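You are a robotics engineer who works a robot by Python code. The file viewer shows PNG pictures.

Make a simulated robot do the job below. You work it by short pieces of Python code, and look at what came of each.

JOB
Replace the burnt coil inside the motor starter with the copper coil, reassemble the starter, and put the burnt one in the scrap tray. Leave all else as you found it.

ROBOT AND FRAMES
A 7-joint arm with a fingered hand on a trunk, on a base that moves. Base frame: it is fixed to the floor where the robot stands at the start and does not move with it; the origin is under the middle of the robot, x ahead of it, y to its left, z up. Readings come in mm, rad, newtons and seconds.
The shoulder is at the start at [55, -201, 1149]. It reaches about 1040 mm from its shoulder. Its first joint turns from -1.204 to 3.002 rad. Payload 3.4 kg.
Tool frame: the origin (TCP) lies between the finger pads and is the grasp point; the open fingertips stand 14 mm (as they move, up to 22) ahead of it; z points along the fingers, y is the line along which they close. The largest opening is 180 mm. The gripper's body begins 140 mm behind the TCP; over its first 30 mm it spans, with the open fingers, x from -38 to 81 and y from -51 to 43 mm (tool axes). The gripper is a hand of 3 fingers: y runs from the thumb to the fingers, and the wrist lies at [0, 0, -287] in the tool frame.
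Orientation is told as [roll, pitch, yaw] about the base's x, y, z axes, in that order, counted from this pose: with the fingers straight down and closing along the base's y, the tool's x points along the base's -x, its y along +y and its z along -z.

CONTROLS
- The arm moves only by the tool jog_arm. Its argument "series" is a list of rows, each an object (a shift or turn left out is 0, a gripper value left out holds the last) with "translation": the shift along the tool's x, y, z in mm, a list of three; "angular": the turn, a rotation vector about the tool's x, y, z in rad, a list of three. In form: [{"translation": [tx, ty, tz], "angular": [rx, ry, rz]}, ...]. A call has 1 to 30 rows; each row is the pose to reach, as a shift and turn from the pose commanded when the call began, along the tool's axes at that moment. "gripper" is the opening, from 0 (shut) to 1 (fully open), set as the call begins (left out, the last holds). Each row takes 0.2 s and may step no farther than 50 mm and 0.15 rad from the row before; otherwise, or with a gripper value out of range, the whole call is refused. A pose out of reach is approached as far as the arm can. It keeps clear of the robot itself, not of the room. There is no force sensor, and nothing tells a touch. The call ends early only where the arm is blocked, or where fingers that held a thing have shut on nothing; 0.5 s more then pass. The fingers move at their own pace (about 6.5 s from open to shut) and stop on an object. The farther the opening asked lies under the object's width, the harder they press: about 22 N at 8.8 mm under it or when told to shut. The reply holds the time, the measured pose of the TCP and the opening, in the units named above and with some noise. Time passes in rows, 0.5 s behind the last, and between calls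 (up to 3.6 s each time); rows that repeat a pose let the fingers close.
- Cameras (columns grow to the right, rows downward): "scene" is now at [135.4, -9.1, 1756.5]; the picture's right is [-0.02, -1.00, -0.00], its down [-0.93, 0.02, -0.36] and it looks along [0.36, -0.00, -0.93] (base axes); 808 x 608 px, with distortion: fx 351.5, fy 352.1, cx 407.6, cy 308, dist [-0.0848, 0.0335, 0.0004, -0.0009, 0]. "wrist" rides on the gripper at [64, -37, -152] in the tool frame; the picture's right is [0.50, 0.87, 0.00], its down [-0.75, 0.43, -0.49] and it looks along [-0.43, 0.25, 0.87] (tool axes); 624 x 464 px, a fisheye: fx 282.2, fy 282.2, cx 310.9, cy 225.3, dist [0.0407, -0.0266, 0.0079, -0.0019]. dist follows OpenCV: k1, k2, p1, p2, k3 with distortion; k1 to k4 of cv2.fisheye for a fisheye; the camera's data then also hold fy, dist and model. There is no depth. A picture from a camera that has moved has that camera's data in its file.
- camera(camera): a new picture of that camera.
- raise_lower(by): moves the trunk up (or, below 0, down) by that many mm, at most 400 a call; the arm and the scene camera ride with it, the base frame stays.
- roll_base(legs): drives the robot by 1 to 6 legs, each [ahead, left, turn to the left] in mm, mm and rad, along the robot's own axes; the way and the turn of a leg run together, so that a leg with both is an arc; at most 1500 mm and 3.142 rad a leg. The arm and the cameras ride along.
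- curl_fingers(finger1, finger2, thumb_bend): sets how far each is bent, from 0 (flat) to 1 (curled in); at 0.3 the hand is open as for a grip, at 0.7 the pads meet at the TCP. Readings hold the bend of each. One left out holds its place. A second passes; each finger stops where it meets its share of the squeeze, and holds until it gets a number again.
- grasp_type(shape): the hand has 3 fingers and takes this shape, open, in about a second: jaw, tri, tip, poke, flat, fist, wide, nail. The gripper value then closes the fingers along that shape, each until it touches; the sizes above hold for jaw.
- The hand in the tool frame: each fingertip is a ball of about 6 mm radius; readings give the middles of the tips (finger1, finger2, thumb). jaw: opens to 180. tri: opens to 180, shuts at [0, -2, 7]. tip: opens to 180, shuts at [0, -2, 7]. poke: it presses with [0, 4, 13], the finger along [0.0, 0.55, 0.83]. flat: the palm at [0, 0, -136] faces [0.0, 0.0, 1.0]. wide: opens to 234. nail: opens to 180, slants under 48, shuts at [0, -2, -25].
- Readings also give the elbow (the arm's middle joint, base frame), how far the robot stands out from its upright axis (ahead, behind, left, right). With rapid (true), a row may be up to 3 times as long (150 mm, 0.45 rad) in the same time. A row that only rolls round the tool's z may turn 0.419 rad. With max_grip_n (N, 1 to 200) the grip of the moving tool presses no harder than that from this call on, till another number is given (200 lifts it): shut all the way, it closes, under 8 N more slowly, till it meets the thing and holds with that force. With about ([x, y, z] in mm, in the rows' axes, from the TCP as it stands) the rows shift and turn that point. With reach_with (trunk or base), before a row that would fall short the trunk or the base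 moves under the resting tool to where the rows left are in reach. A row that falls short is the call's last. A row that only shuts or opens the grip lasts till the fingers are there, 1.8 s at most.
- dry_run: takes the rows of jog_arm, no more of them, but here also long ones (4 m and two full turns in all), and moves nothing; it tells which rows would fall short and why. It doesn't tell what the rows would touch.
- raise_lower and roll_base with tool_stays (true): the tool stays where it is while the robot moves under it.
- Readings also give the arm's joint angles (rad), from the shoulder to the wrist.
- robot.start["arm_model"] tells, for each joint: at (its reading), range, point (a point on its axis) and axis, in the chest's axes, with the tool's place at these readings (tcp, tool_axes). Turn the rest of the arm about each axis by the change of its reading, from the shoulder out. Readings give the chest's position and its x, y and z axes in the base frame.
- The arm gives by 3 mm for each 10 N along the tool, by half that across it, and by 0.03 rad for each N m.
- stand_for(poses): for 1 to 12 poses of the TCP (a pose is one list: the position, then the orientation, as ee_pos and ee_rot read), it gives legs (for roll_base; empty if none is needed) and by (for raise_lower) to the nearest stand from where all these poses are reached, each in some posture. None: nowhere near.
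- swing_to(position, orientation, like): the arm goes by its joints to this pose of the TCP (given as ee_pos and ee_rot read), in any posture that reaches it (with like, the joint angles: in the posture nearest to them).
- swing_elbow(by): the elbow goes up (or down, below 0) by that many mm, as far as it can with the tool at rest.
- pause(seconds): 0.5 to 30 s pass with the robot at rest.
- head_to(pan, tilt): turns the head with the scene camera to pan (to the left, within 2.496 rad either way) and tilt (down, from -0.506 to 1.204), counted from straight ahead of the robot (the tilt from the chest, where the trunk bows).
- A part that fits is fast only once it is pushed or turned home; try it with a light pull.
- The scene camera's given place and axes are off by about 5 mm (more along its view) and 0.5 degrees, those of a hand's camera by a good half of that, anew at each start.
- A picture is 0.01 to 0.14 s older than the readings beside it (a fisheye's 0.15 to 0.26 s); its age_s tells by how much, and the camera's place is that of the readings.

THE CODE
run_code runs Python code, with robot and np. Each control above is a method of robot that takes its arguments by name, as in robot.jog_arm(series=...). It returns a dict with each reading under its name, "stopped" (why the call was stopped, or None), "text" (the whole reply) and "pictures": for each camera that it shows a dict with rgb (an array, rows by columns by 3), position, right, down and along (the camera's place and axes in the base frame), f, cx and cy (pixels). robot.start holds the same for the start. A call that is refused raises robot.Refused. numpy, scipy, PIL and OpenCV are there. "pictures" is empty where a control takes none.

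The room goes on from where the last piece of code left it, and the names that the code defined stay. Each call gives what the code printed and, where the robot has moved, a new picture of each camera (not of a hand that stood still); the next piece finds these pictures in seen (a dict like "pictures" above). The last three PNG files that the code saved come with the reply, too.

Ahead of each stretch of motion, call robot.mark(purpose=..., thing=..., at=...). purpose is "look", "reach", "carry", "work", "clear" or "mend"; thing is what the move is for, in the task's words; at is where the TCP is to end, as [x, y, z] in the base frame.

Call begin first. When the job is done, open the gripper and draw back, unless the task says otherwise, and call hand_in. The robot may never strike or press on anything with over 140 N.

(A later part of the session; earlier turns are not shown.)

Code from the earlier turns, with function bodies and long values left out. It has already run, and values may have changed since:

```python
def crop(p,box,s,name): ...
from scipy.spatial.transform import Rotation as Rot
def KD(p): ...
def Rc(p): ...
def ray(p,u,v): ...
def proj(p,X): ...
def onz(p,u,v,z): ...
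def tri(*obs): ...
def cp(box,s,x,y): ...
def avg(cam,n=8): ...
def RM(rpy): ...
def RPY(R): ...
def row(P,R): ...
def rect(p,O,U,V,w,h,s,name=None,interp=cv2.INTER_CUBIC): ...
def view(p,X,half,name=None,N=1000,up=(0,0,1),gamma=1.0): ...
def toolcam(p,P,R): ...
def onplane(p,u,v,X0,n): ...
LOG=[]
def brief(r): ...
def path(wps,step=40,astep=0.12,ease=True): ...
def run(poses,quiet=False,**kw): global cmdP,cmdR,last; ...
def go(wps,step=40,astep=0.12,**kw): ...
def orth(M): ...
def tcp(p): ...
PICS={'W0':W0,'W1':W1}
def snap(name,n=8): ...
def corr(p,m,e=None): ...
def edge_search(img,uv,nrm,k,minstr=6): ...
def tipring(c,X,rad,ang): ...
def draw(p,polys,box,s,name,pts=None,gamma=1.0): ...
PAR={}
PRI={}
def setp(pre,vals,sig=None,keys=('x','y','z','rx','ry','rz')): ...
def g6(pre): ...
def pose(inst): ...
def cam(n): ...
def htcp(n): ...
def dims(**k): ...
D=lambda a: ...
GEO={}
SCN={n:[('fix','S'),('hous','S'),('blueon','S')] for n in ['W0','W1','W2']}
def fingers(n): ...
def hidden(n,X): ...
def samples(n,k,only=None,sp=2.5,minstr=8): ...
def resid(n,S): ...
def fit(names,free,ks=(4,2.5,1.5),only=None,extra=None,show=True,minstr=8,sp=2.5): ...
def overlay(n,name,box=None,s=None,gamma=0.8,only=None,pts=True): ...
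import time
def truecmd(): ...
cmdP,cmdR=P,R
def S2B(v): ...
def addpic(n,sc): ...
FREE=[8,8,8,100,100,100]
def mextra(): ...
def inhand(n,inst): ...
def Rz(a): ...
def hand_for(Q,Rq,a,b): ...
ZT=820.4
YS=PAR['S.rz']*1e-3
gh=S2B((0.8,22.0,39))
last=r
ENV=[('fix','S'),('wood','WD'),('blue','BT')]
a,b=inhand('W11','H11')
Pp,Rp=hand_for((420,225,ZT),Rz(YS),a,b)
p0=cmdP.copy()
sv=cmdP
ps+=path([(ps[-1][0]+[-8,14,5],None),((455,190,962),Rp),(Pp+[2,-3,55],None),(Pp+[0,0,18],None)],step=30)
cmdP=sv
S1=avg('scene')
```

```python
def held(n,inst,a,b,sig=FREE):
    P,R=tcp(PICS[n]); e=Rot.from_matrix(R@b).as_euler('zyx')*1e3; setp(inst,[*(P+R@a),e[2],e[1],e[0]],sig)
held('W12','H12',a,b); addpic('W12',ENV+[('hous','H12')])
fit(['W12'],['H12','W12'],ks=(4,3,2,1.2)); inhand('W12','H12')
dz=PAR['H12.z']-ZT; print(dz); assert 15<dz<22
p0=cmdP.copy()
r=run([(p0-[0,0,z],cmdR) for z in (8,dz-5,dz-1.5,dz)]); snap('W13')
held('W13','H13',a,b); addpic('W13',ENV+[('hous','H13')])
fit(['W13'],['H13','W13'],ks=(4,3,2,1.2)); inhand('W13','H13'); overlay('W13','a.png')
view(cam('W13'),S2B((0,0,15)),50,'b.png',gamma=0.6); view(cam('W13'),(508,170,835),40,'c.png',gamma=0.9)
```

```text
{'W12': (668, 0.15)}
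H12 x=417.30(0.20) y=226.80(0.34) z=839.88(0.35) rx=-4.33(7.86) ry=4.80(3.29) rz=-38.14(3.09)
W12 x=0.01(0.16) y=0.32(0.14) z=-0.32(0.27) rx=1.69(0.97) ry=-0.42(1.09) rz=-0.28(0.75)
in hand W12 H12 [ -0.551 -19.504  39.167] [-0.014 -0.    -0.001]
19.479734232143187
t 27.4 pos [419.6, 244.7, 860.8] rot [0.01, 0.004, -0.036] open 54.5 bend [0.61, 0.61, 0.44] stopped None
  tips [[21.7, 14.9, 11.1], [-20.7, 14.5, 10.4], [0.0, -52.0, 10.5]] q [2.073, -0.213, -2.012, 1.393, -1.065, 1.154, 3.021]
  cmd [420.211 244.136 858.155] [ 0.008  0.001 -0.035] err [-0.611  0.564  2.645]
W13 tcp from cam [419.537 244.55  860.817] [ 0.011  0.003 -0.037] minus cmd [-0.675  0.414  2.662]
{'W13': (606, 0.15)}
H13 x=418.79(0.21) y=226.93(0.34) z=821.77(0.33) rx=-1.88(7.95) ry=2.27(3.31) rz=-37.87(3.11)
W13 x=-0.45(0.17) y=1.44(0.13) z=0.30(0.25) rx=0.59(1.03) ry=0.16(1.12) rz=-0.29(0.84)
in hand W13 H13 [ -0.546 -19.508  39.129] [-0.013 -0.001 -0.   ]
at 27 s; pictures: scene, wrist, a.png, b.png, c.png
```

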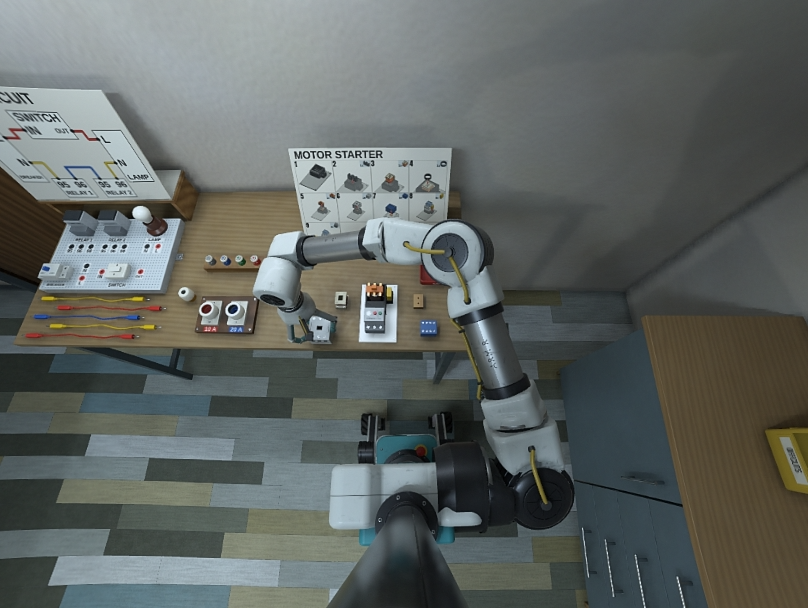

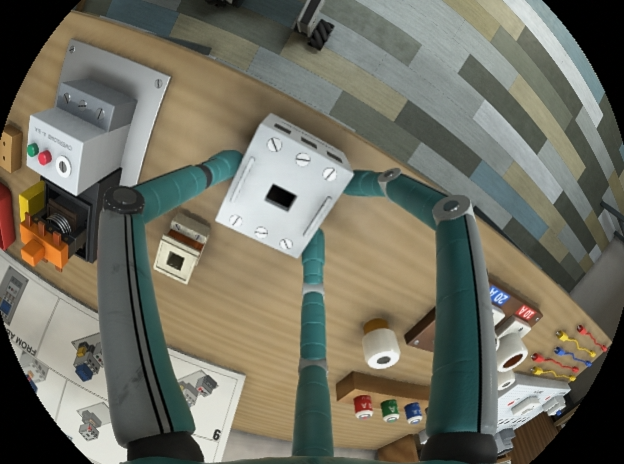

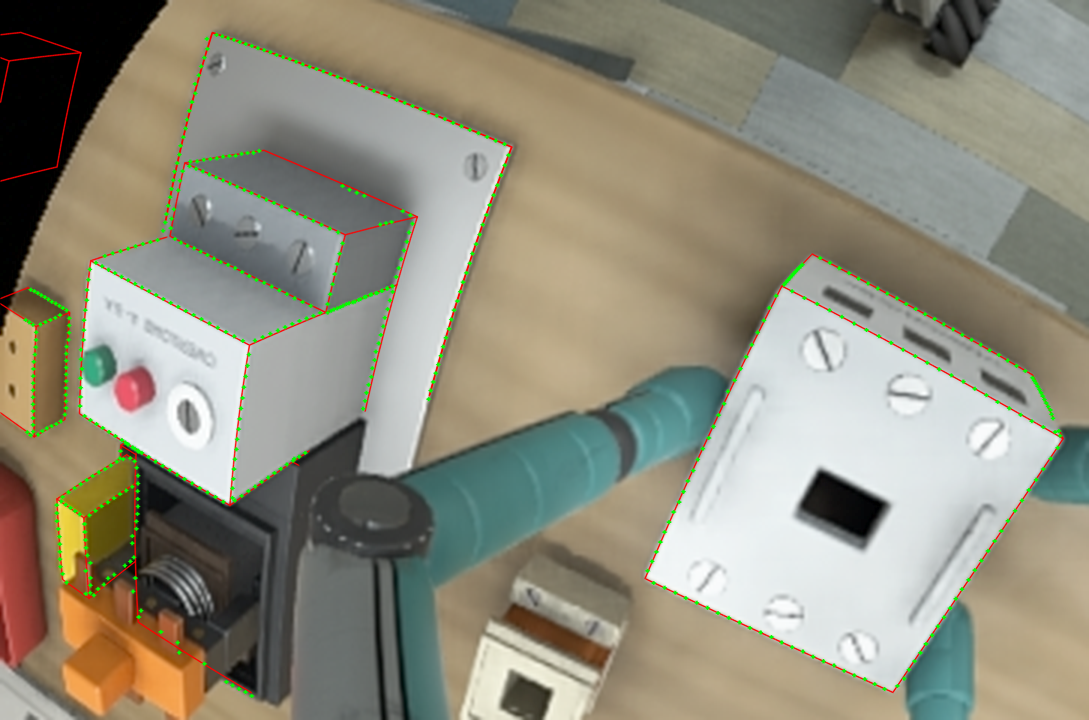

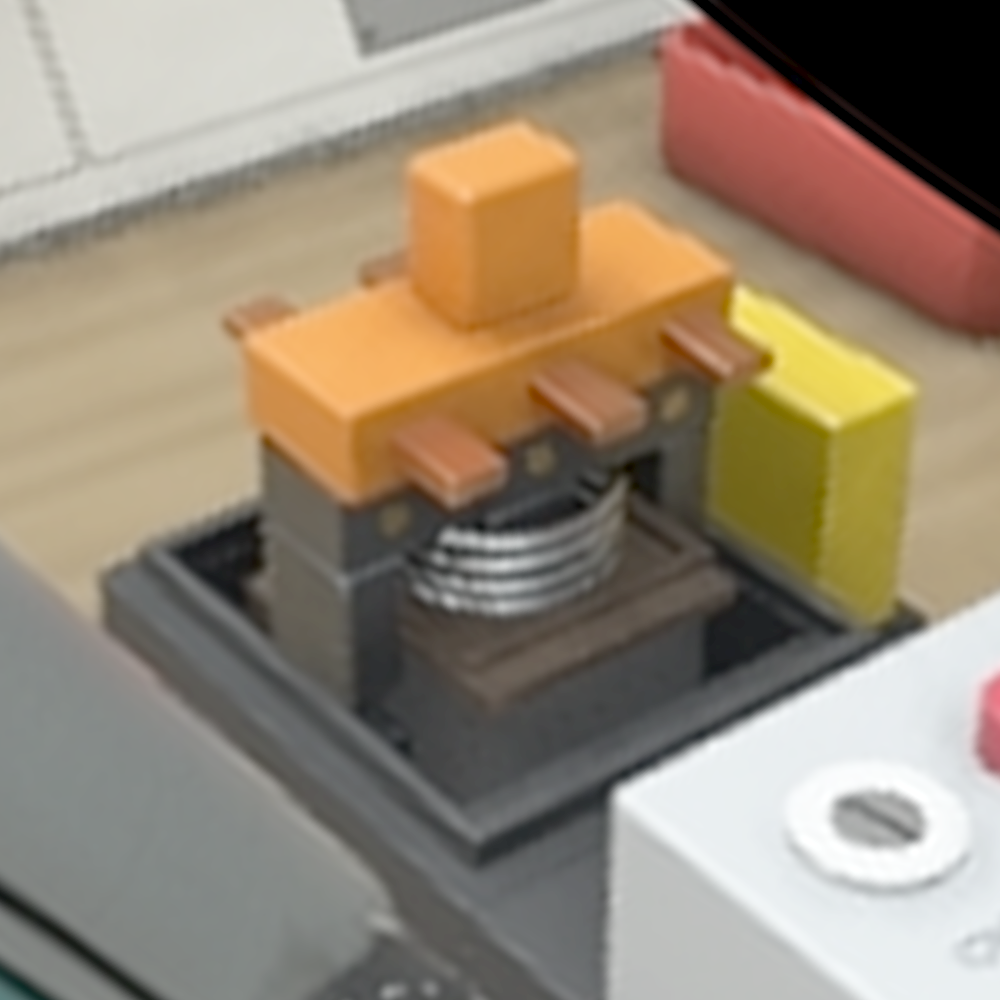

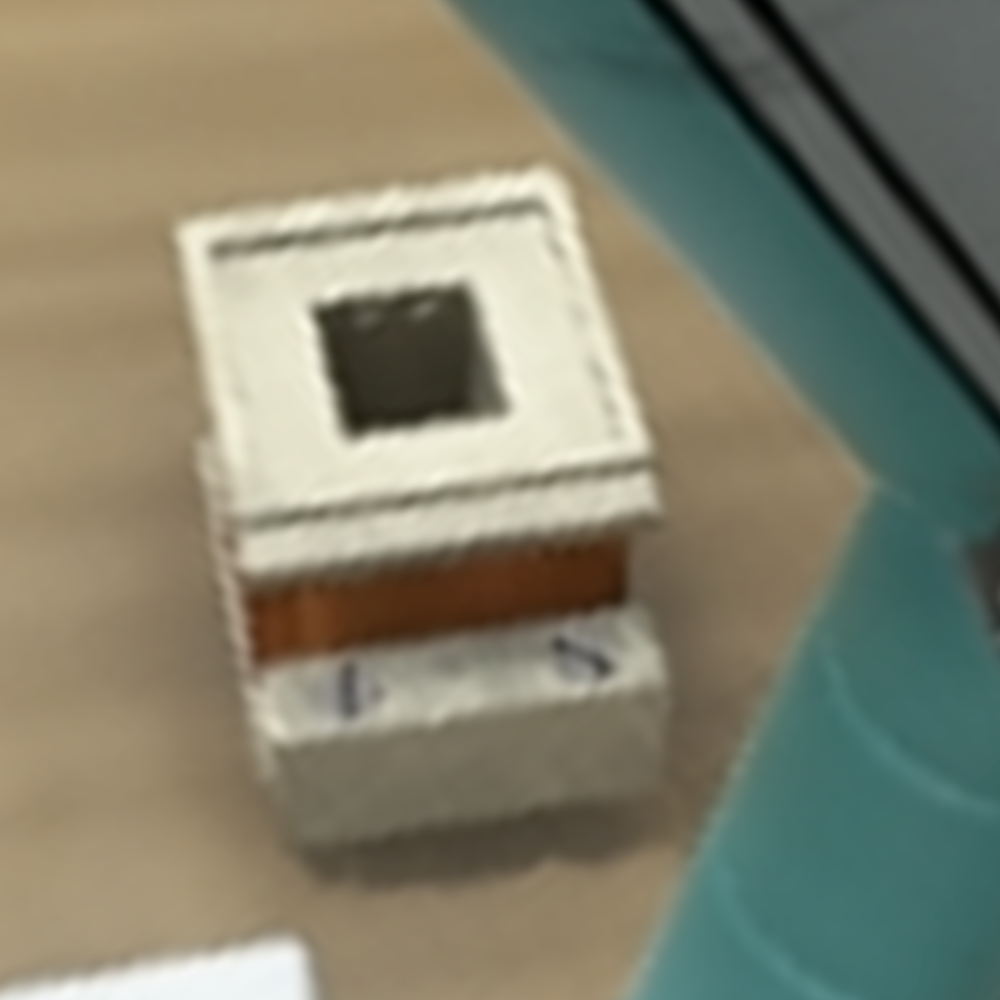

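```python
def curl(f1,f2,th):
    global last
    kw={k:float(v) for k,v in zip(('finger1','finger2','thumb_bend'),(f1,f2,th)) if v is not None}
    r=robot.curl_fingers(**kw); last=r; LOG.append(r); brief(r); return r
robot.mark(purpose='clear',thing='grey cover',at=(cmdP+[0,0,45]).round().tolist())
curl(0.54,0.54,0.42)
r=run([(cmdP+[0,0,z],cmdR) for z in (8,25,48)]); snap('W14')
R90=RM((0,0,YS+np.pi/2))
gc=S2B((-3.5,0,53))
robot.mark(purpose='reach',thing='orange carrier in the motor starter',at=gc.round().tolist())
r=go([((440,205,940),RM((0,0,0.4))),(gc+[0,0,32],R90)],step=36,astep=0.135,gripper=0.2)
snap('W15')
view(PICS['W15'],S2B((0,0,15)),55,'a.png',gamma=0.6); view(PICS['W14'],S2B((0,0,15)),55,'b.png',gamma=0.6)
```

```text
t 28.5 pos [422.0, 244.6, 858.5] rot [0.009, 0.004, -0.036] open 82.1 bend [0.54, 0.54, 0.42] stopped None
  tips [[35.6, 21.4, 7.3], [-37.4, 21.0, 7.4], [-0.2, -67.7, 6.8]] q [2.07, -0.213, -2.014, 1.395, -1.066, 1.152, 3.021]
t 29.8 pos [420.4, 243.0, 905.5] rot [0.01, 0.004, -0.036] open 82.3 bend [0.54, 0.54, 0.42] stopped None
  tips [[36.8, 21.2, 8.0], [-37.5, 22.1, 5.8], [0.1, -68.5, 7.2]] q [2.131, -0.187, -1.962, 1.393, -1.021, 1.218, 3.002]
  cmd [420.211 244.136 906.155] [ 0.008  0.001 -0.035] err [ 0.189 -1.136 -0.655]
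W14 tcp from cam [421.706 243.582 905.835] [ 0.011  0.003 -0.036] minus cmd [ 1.494 -0.554 -0.32 ]
t 32.9 pos [514.2, 75.8, 941.7] rot [0.003, 0.001, 1.533] open 36.9 bend [0.62, 0.62, 0.62] stopped None
  tips [[21.1, 12.1, 7.0], [-21.4, 11.5, 7.2], [0.0, -23.9, 7.3]] q [2.04, 0.243, -1.834, 1.515, -1.218, 1.426, 1.239]
  cmd [513.483  76.1   941.769] [0.    0.    1.537] err [ 0.717 -0.3   -0.069]
W15 tcp from cam [513.169  75.114 941.538] [0.001 0.002 1.533] minus cmd [-0.314 -0.986 -0.231]
at 33 s; pictures: scene, wrist, a.png, b.png
```

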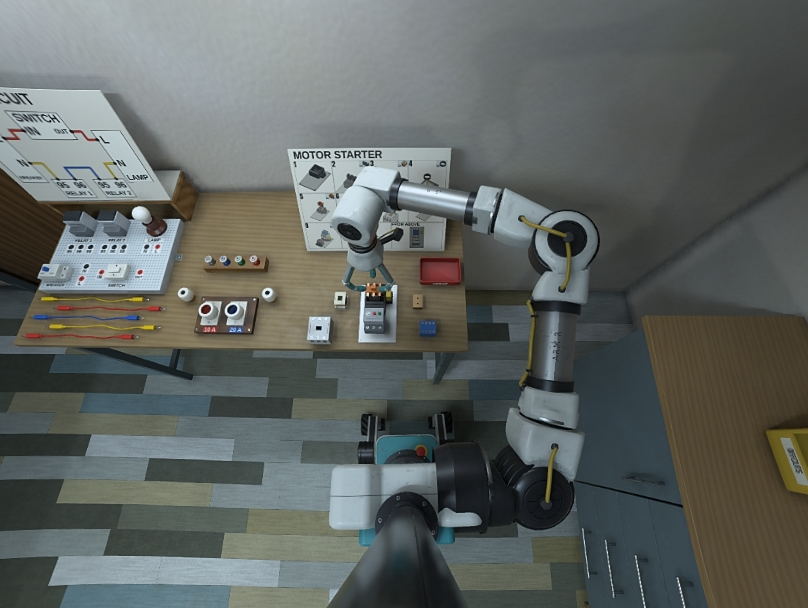

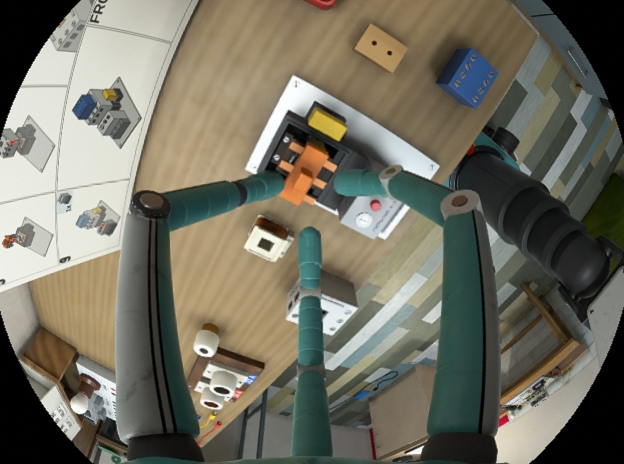

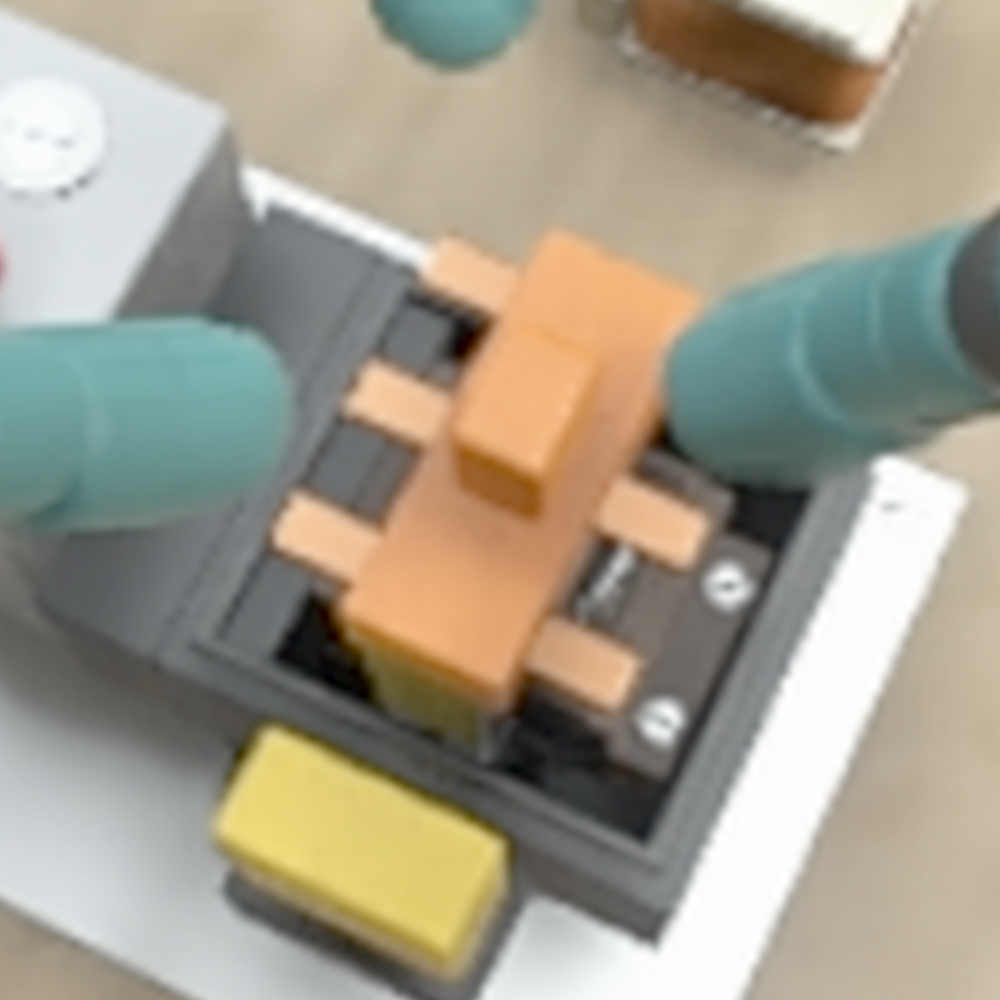

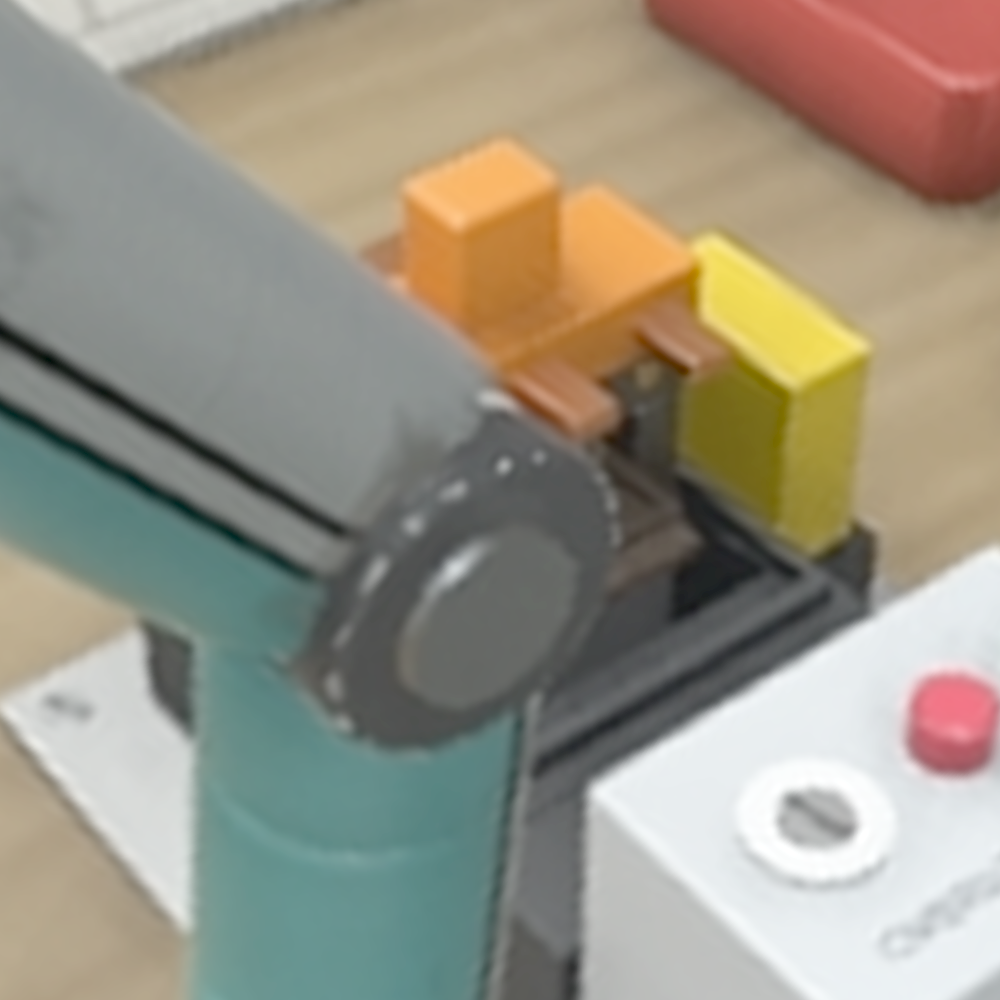

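```python
setp('HT',[*g6('H13')[:2],ZT,0,0,-38],[5,5,1,1,1,60])
ENV2=ENV+[('hous','HT')]
addpic('W14',ENV2); addpic('W15',ENV2)
fit(['W14','W15'],['HT','W14','W15'],ks=(5,3,2,1.2))
def B2S(X): return Rz(PAR['S.rz']*1e-3).T@(np.array(X)-g6('S')[:3])
def vf(n,X,half,corrected=True,**k):
    f=view(cam(n) if corrected else PICS[n],X,half,None,**k); return lambda x,y:(cam(n),*f(x,y)[1:])
f13=vf('W13',S2B((0,0,15)),50); f15=vf('W15',S2B((0,0,15)),55,False)
for n,a_,b_ in [('tab top -x+y',(470,196),(514,322)),('tab top -x-y',(580,155),(452,441)),('tab top +x-y',(522,118),(544,478)),('tab top +x+y',(408,160),(604,355)),('bar top -x+y',(348,421),(553,226)),('bar top -x-y',(735,268),(340,607)),('bar top +x-y',(627,198),(499,690)),('bar top +x+y',(242,337),(706,292)),('rim -x+y',(482,829),(413,268)),('rim -x-y',(868,622),(190,645))]:
    X,e=tri(f13(*a_),f15(*b_)); print(n,B2S(X),e)
def onS(o,ax,v):
    n=Rz(PAR['S.rz']*1e-3)[:,ax]; return B2S(onplane(*o,g6('S')[:3]+n*v,n))
for n,xy,ax,v in [('bar bot',(352,506),1,23.5),('arm bot -x',(345,581),1,23),('arm bot +x',(266,517),1,23),('arm top -x',(341,508),1,23),('flange top -x+y',(492,688),1,14.5),('flange top -x-y',(735,578),1,-14.5),('flange bot -x+y',(492,712),1,14.5),('rim -x+y',(470,655),1,14.5),('leg inner',(660,455),0,-6.5)]:
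    print(n,onS(f13(*xy),ax,v))
f=vf('W13',(508,170,835),40); f2=vf('W2',(500,90,880),100,False,up=(1,0,0))
for n,a_,b_ in [('rim far left',(176,226),(142,414)),('rim far right',(556,166),(260,411)),('flange near left',(240,555),(123,564)),('flange near right',(660,497),(247,565)),('hole FL',(310,297),(173,461)),('hole FR',(473,282),(218,460)),('hole NR',(513,415),(213,517)),('hole NL',(345,440),(167,517)),('term NL',(283,745),(153,596))]:
    print(n,tri(f(*a_),f2(*b_)))
```

```text
{'W14': (647, 0.16), 'W15': (675, 0.17)}
HT x=418.97(0.14) y=226.81(0.15) z=820.87(0.26) rx=0.15(0.99) ry=0.16(0.98) rz=-37.20(3.33)
W14 x=-2.04(0.16) y=0.90(0.13) z=-1.40(0.24) rx=1.57(0.92) ry=0.67(1.09) rz=-1.24(0.65)
W15 x=-2.15(0.14) y=2.47(0.14) z=-0.82(0.18) rx=3.98(1.09) ry=0.48(1.22) rz=-4.68(0.58)
tab top -x+y [-4.417  6.873 52.831] [0.1, 0.1]
tab top -x-y [-4.075 -6.123 52.831] [0.0, 0.0]
tab top +x-y [ 4.927 -6.017 53.331] [0.3, 0.3]
tab top +x+y [ 4.571  7.379 53.131] [0.3, 0.3]
bar top -x+y [-8.595 23.841 37.831] [0.4, 0.4]
bar top -x-y [ -8.949 -21.697  38.031] [0.1, 0.1]
bar top +x-y [  8.385 -22.409  38.331] [0.3, 0.3]
bar top +x+y [ 8.715 23.829 38.331] [0.4, 0.4]
rim -x+y [-28.156  25.277   4.931] [1.3, 1.3]
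rim -x-y [-28.126 -25.651   4.831] [0.6, 0.6]
bar bot [-8.752 23.5   28.633]
arm bot -x [-6.321 23.    18.707]
arm bot +x [ 7.099 23.    18.642]
arm top -x [-6.165 23.    26.82 ]
flange top -x+y [-17.689  14.5     9.117]
flange top -x-y [-19.31  -14.5    10.076]
flange bot -x+y [-17.681  14.5     6.236]
rim -x+y [-14.271  14.5    10.932]
leg inner [ -6.5   -15.333  17.663]
rim far left (array([531.6, 190.8, 848.4]), [0.0, 0.0])
rim far right (array([530.3, 159.3, 848.6]), [0.3, 0.3])
flange near left (array([493.9, 192.7, 850.6]), [0.3, 0.3])
flange near right (array([492.9, 161.3, 848.8]), [0.5, 0.5])
hole FL (array([519.3, 181.9, 849.2]), [0.7, 0.7])
hole FR (array([518.5, 169.4, 849.2]), [0.1, 0.1])
hole NR (array([504.3, 170.1, 848.8]), [0.2, 0.2])
hole NL (array([505.2, 182.7, 848.3]), [0.1, 0.1])
term NL (array([487.5, 192. , 836.3]), [0.1, 0.1])
at 33 s; pictures: none, as the robot has not moved
```

```python
dims(ax=6.7,ay=23,az=9.5,cx=8.8,cy=23.5,cz=19.7,tx=4.8,ty=6.8,tz=34.7,gx=19.5,gy=15.5,gw=3,g0=14,g1=17,lz=18.5,ly=16,mx=29.5,my=25.5,mz=4.5,fx=18.5,fy=15.3,f0=26,f1=29,ox=15,oz=31,qx=7,qy=6.2,ex=26,ez=16,ey=15)
def sym(nm,x,y,z0,z1): return (nm,(-x,-y,z0),(x,y,z1))
GEO['car']=lambda:[sym('arm',D('ax'),D('ay'),0,D('az')),sym('bar',D('cx'),D('cy'),D('az'),D('cz')),sym('tab',D('tx'),D('ty'),D('cz'),D('tz'))]+[('br',(-D('gx'),k*D('gy')-D('gw'),D('g0')),(D('gx'),k*D('gy')+D('gw'),D('g1'))) for k in (-1,0,1)]
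GEO['core']=lambda:[('leg',(-D('ax'),D('ly'),0),(D('ax'),D('ay'),D('lz'))),('leg',(-D('ax'),-D('ay'),0),(D('ax'),-D('ly'),D('lz'))),sym('_rim',D('mx'),D('my'),0,D('mz'))]
GEO['coil']=lambda:[sym('fl',D('fx'),D('fy'),D('f0'),D('f1')),sym('_rim',D('ox'),D('fy'),D('oz')-.01,D('oz')),sym('_hole',D('qx'),D('qy'),D('f1'),D('f1')+.01),sym('#wind',16.5,14,2.5,D('f0')),sym('fb',D('fx'),D('fy'),0,2.5),('term',(D('fx'),-D('ey'),0),(D('ex'),D('ey'),D('ez')))]
setp('C0',[*S2B((0,0.6,18.5)),0,0,-34],[3,3,0.5,10,10,50])
setp('K0',[*S2B((0,0,-19.5)),0,0,-34],[3,3,3,3,3,50])
setp('N0',[511.8,176,ZT,0,0,3141.6-45],[5,5,0.5,1,1,60])
for n in ['W12','W13','W14','W15']: SCN[n]=SCN[n]+[('core','S'),('car','C0'),('coil','K0')]
for n in ['W1','W2','W8','W9','W12','W13','W14','W15']: SCN[n]=SCN[n]+[('coil','N0')]
newd=['d.'+k for k in 'ax ay az cx cy cz tx ty tz gx gy gw g0 g1 lz ly mx my mz fx fy f0 f1 ox oz qx qy ex ez ey'.split()]
for k in newd: PRI[k]=(PAR[k],1.0)
NS=['W0','W1','W2','W3','W6','W7','W8','W9','W12','W13','W14','W15']
t=time.time()
fit(NS,['S','d','m','WD','B6','BT','HT','H12','H13','C0','K0','N0']+NS,ks=(2,1.3),extra=mextra); print(time.time()-t)
overlay('W15','a.png',box=(235,95,365,270),gamma=0.6); overlay('W13','b.png',box=(5,165,225,295),gamma=0.6); overlay('W8','c.png',box=(345,150,420,230))
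```

```text
{'W0': (591, 0.17), 'W1': (1094, 0.14), 'W2': (918, 0.15), 'W3': (694, 0.14), 'W6': (495, 0.2), 'W7': (701, 0.18), 'W8': (827, 0.12), 'W9': (772, 0.12), 'W12': (1136, 0.14), 'W13': (1065, 0.15), 'W14': (1033, 0.14), 'W15': (1195, 0.18)}
S x=518.84(0.38) y=76.36(0.30) z=855.56(0.36) rx=-1.16(0.77) ry=-0.23(0.83) rz=-34.12(1.34)
d bx=18.64(0.05) by=21.64(0.05) bh=29.96(0.25) hx=32.83(0.06) hy=28.75(0.05) hh=45.01(0.15) px0=-129.54(0.18) px1=44.59(0.13) py0=-59.40(0.09) py1=44.45(0.09) pz=-32.23(0.15) rx0=-87.06(0.12) rx1=-49.40(0.09) ry=26.71(0.05) rz=24.38(0.16) r2x=-105.13(0.14) r2z=-1.82(0.18) yx=13.63(0.07) yy0=-44.85(0.10) yy1=-32.27(0.10) yz0=-11.62(0.21) yz1=18.08(0.15) sx=15.67(0.11) sy=-47.75(0.12) bg=0.69(0.26) wx=19.96(0.06) wy=13.86(0.05) wh=15.65(0.17) ax=6.92(0.18) ay=22.92(0.15) az=10.28(0.28) cx=8.98(0.10) cy=22.79(0.11) cz=19.33(0.25) tx=4.77(0.12) ty=6.44(0.11) tz=34.22(0.28) gx=19.07(0.15) gy=15.95(0.10) gw=2.86(0.08) g0=15.47(0.32) g1=15.93(0.26) lz=18.48(0.45) ly=15.41(0.33) mx=29.15(0.16) my=25.24(0.15) mz=3.95(0.22) fx=18.97(0.05) fy=15.58(0.05) f0=26.80(0.25) f1=26.82(0.23) ox=14.52(0.08) oz=28.20(0.23) qx=7.22(0.10) qy=6.30(0.11) ex=25.15(0.13) ez=14.29(0.29) ey=14.87(0.12)
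m x=-1.23(0.44) y=1.24(0.31) z=0.44(0.48) rx=0.62(0.95) ry=2.39(0.97) rz=8.16(1.19)
WD x=504.76(0.44) y=-43.19(0.35) z=819.95(0.40) rx=-0.01(0.50) ry=0.02(0.50) rz=-31.61(3.35)
B6 x=420.66(0.56) y=-67.59(0.47) z=820.84(0.67) rx=18.93(7.13) ry=7.63(7.37) rz=-33.57(4.71)
BT x=421.24(0.46) y=-67.96(0.39) z=819.79(0.42) rx=-0.21(0.99) ry=0.25(0.98) rz=-32.27(3.72)
HT x=420.94(0.43) y=227.11(0.37) z=819.71(0.42) rx=0.09(0.99) ry=0.15(0.98) rz=-37.34(3.62)
H12 x=419.43(0.46) y=227.00(0.48) z=838.64(0.49) rx=-5.24(8.05) ry=4.26(3.50) rz=-39.56(3.52)
H13 x=420.83(0.46) y=227.15(0.48) z=820.59(0.49) rx=-2.84(8.14) ry=2.01(3.51) rz=-38.84(3.51)
C0 x=518.75(0.40) y=77.10(0.32) z=874.58(0.35) rx=-2.22(4.15) ry=-3.18(5.03) rz=-34.30(4.19)
K0 x=518.10(0.41) y=76.81(0.36) z=838.69(0.39) rx=-0.07(2.94) ry=-0.22(2.97) rz=-43.67(9.39)
N0 x=513.67(0.39) y=176.64(0.31) z=821.37(0.35) rx=0.24(0.97) ry=-0.51(0.98) rz=3094.85(2.98)
W0 x=0.23(0.42) y=-0.21(0.42) z=-0.11(0.42) rx=-0.99(1.24) ry=0.09(1.23) rz=-0.27(1.12)
W1 x=0.11(0.24) y=-0.50(0.23) z=-0.49(0.26) rx=-1.11(0.96) ry=-0.08(1.04) rz=0.17(0.78)
W2 x=-0.41(0.22) y=-0.01(0.22) z=-0.08(0.24) rx=0.95(0.91) ry=-1.08(1.04) rz=0.75(0.76)
W3 x=0.43(0.21) y=-0.12(0.21) z=1.94(0.25) rx=0.35(0.97) ry=-0.09(1.06) rz=0.26(0.80)
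W6 x=0.62(0.33) y=-0.60(0.31) z=0.49(0.32) rx=-0.17(1.32) ry=-0.16(1.25) rz=-0.61(1.21)
W7 x=0.10(0.30) y=0.57(0.29) z=-1.03(0.29) rx=-1.06(1.23) ry=1.12(1.15) rz=1.10(0.88)
W8 x=-0.23(0.22) y=-0.51(0.22) z=0.59(0.23) rx=-1.88(0.94) ry=1.70(1.09) rz=0.43(0.68)
W9 x=-0.76(0.21) y=-1.46(0.21) z=1.05(0.21) rx=-0.07(0.85) ry=0.22(1.00) rz=0.23(0.66)
W12 x=0.75(0.31) y=-0.22(0.29) z=-0.40(0.28) rx=1.78(0.90) ry=-0.50(1.05) rz=0.24(0.79)
W13 x=0.21(0.31) y=0.93(0.29) z=0.28(0.28) rx=0.77(0.95) ry=0.47(1.07) rz=0.55(0.84)
W14 x=-1.45(0.30) y=0.50(0.29) z=-1.41(0.27) rx=1.45(0.91) ry=0.78(1.06) rz=-0.26(0.71)
W15 x=0.14(0.54) y=1.53(0.30) z=-0.87(0.24) rx=2.12(1.15) ry=0.41(1.27) rz=-3.79(0.67)
45.19009518623352
at 33 s; pictures: a.png, b.png, c.png
```

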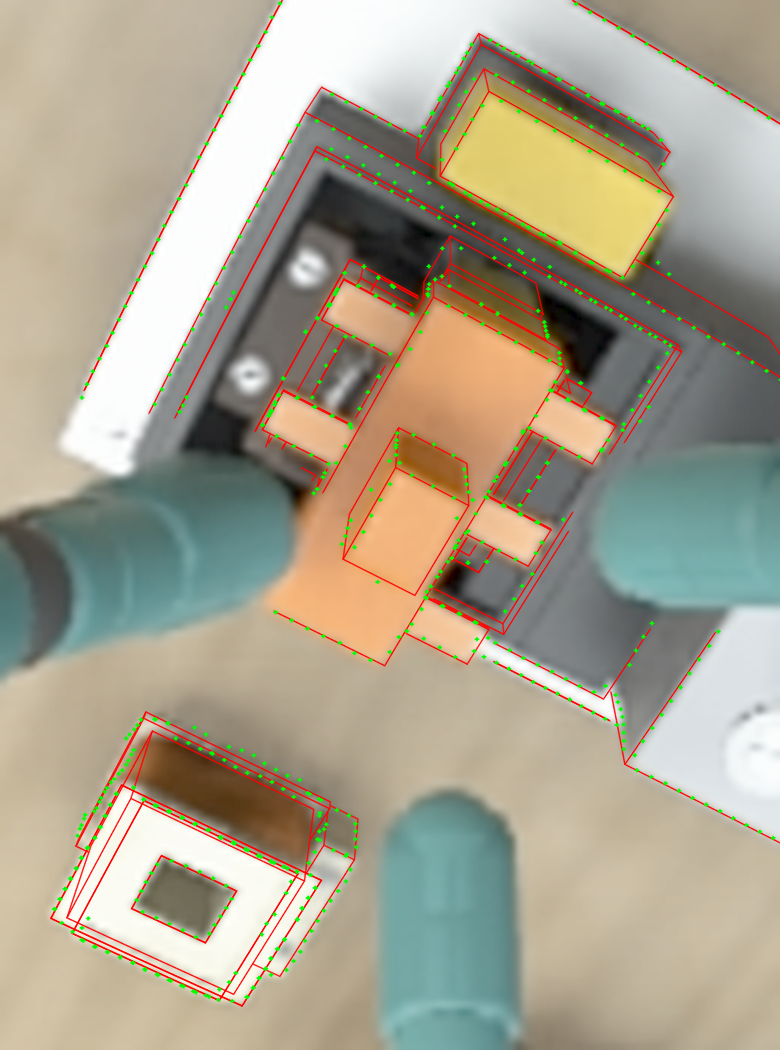

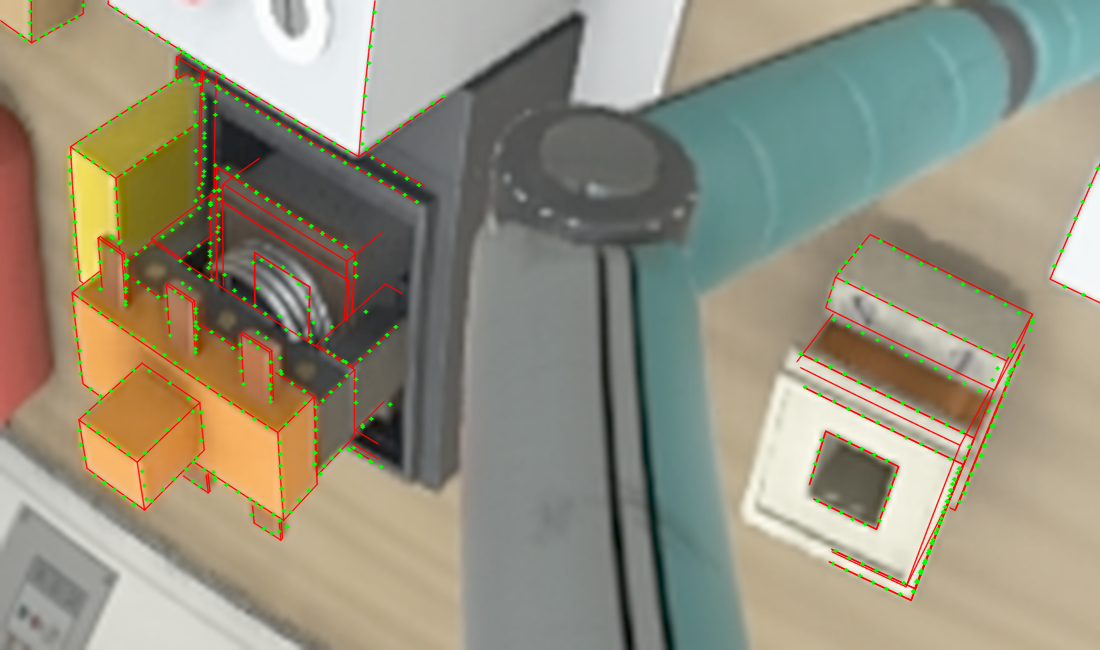

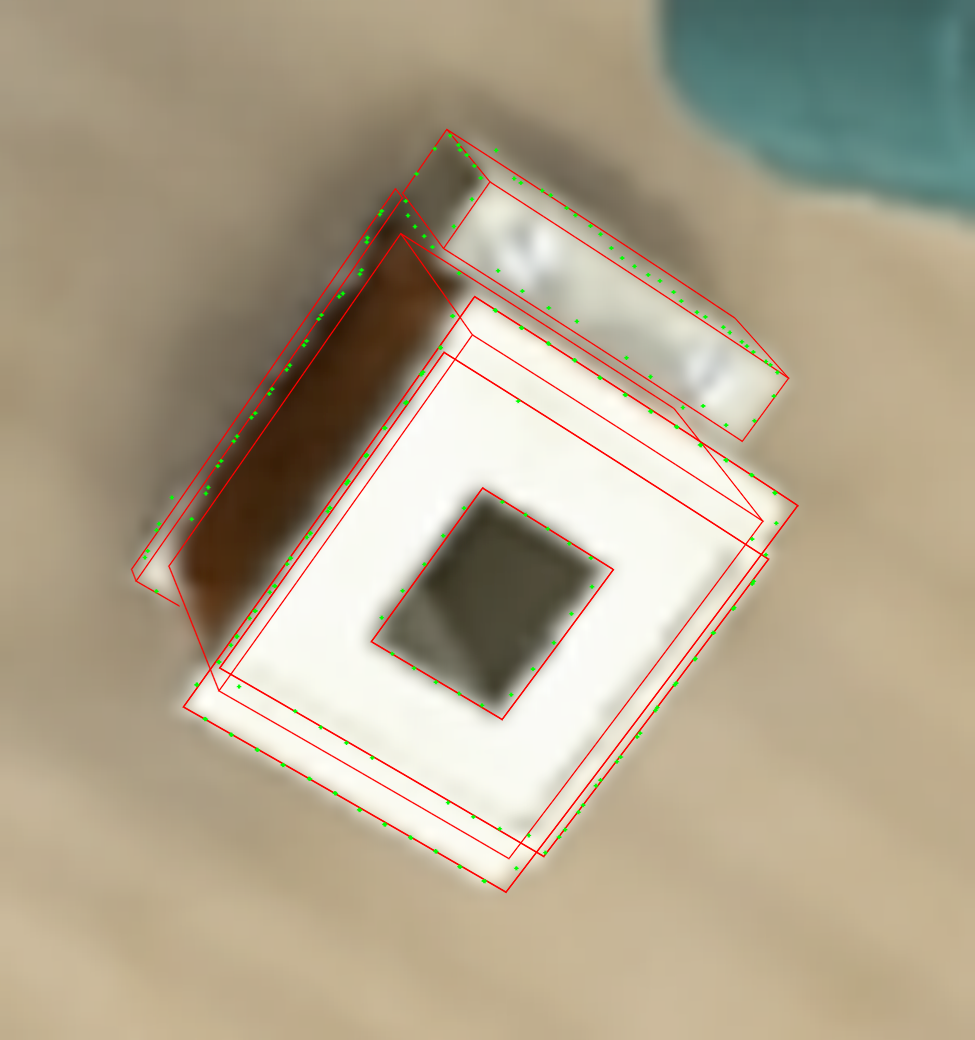

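```python
ZT=819.8; YS=PAR['S.rz']*1e-3
GEO['coil']=lambda:[sym('_fl',D('fx'),D('fy'),D('f1')-.01,D('f1')),sym('#fl',D('fx'),D('fy'),D('f1')-2,D('f1')),sym('_hole',D('qx'),D('qy'),D('f1'),D('f1')+.01),sym('#wind',16.5,14,1,D('f1')-2),sym('_fb',D('fx'),D('fy'),1.49,1.5),('term',(D('fx'),-D('ey'),0),(D('ex'),D('ey'),D('ez')))]
def look(n,sc,free=(),ks=(4,2.5,1.3),**k):
    addpic(n,sc); fit([n],list(free)+[n],ks=ks,**k)
    P,R=htcp(n); print(n,'hand',P,RPY(R).round(4),'minus cmd',P-PICS[n]['cmd'][0])
R90=RM((-0.002,-0.002,YS+np.pi/2+0.005))
gc=g6('C0')[:3]+Rz(YS)@[-3.75,-0.8,36.3]
r=run([(gc+[0,0,z],R90) for z in (24,12,4,0)],gripper=0.16); snap('W16')
look('W16',ENV2+[('car','C0'),('coil','N0')])
P,R=htcp('W16'); print('tab in tool',R.T@(g6('C0')[:3]+[0,0,34.2]-P))
overlay('W16','a.png',box=(255,140,365,250),gamma=0.7)
```

```text
t 34.2 pos [515.1, 76.1, 911.0] rot [0.0, -0.001, 1.542] open 28.4 bend [0.64, 0.64, 0.64] stopped None
  tips [[18.1, 9.3, 7.1], [-17.8, 10.4, 6.8], [-0.1, -19.8, 7.7]] q [1.997, 0.237, -1.855, 1.52, -1.257, 1.386, 1.239]
  cmd [514.971  76.426 910.884] [-0.002 -0.002  1.542] err [ 0.129 -0.326  0.116]
W16 tcp from cam [514.698  76.998 909.997] [0.001 0.001 1.541] minus cmd [-0.273  0.572 -0.887]
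{'W16': (963, 0.21)}
W16 x=0.78(0.07) y=-0.16(0.07) z=0.48(0.12) rx=1.43(0.68) ry=0.70(0.87) rz=2.02(0.42)
W16 hand [515.474  76.84  910.481] [ 0.002 -0.001  1.543] minus cmd [ 0.503  0.414 -0.403]
tab in tool [-0.348 -3.267  1.692]
at 34 s; pictures: scene, wrist, a.png
```

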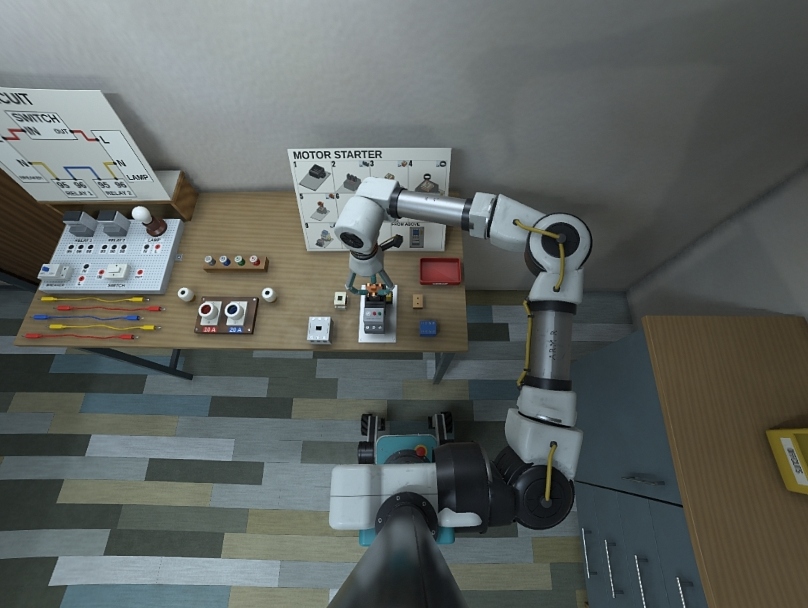

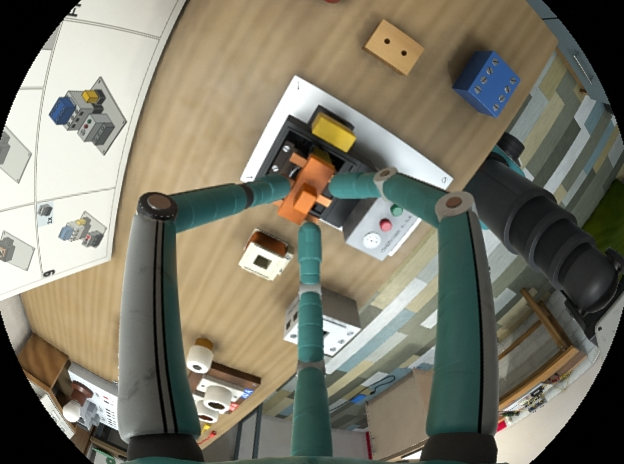

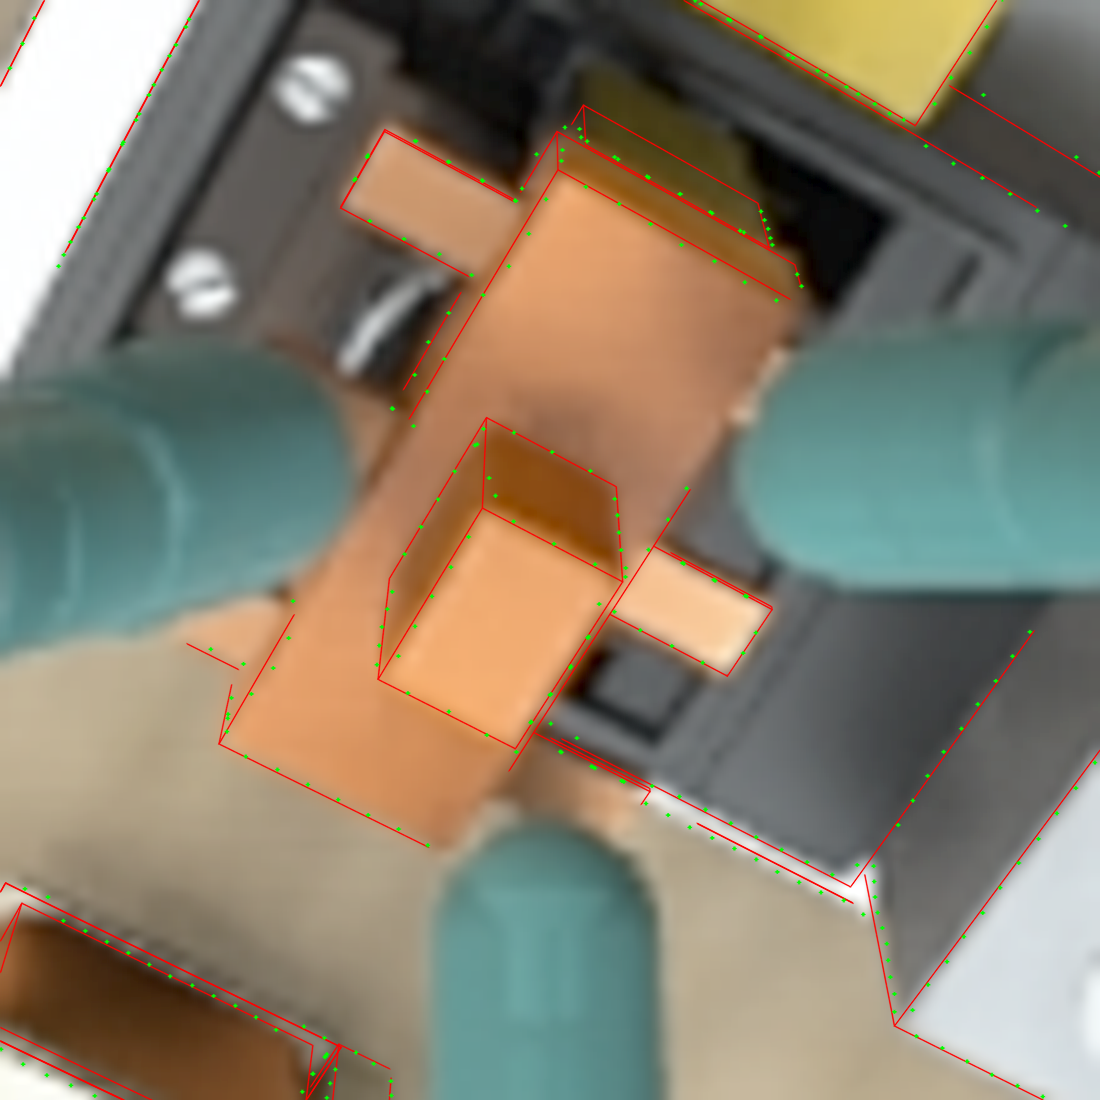

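```python
p=cmdP+[-0.7,0.2,-0.8]
r=run([(p,cmdR)]*4,gripper=0.0,max_grip_n=10); snap('W17')
setp('C17',g6('C0'),[3,3,3,60,60,60])
look('W17',ENV2+[('car','C17'),('coil','N0')],['C17']); inhand('W17','C17')
overlay('W17','a.png',box=(255,140,365,250),gamma=0.7)
```

```text
t 35.7 pos [514.3, 77.9, 909.7] rot [0.0, -0.001, 1.542] open 12.5 bend [0.67, 0.68, 0.68] stopped None
  tips [[10.0, 6.9, 7.2], [-10.5, 6.2, 6.6], [0.7, -9.8, 7.0]] q [1.997, 0.237, -1.855, 1.522, -1.257, 1.386, 1.243]
  cmd [514.271  76.626 910.084] [-0.002 -0.002  1.542] err [ 0.029  1.274 -0.384]
W17 tcp from cam [513.286  79.292 910.386] [0.003 0.    1.54 ] minus cmd [-0.985  2.665  0.302]
{'W17': (870, 0.17)}
C17 x=521.76(0.57) y=73.23(0.45) z=875.01(1.93) rx=-39.30(17.77) ry=-9.76(25.73) rz=-27.84(15.24)
W17 x=1.83(0.10) y=-2.56(0.09) z=-0.97(0.13) rx=1.55(0.80) ry=-0.58(1.13) rz=1.95(0.43)
W17 hand [515.113  76.731 909.418] [ 0.002 -0.002  1.542] minus cmd [ 0.842  0.105 -0.666]
in hand W17 C17 [ 3.364 -6.811 34.392] [-0.041 -0.013 -1.57 ]
at 36 s; pictures: scene, wrist, a.png
```

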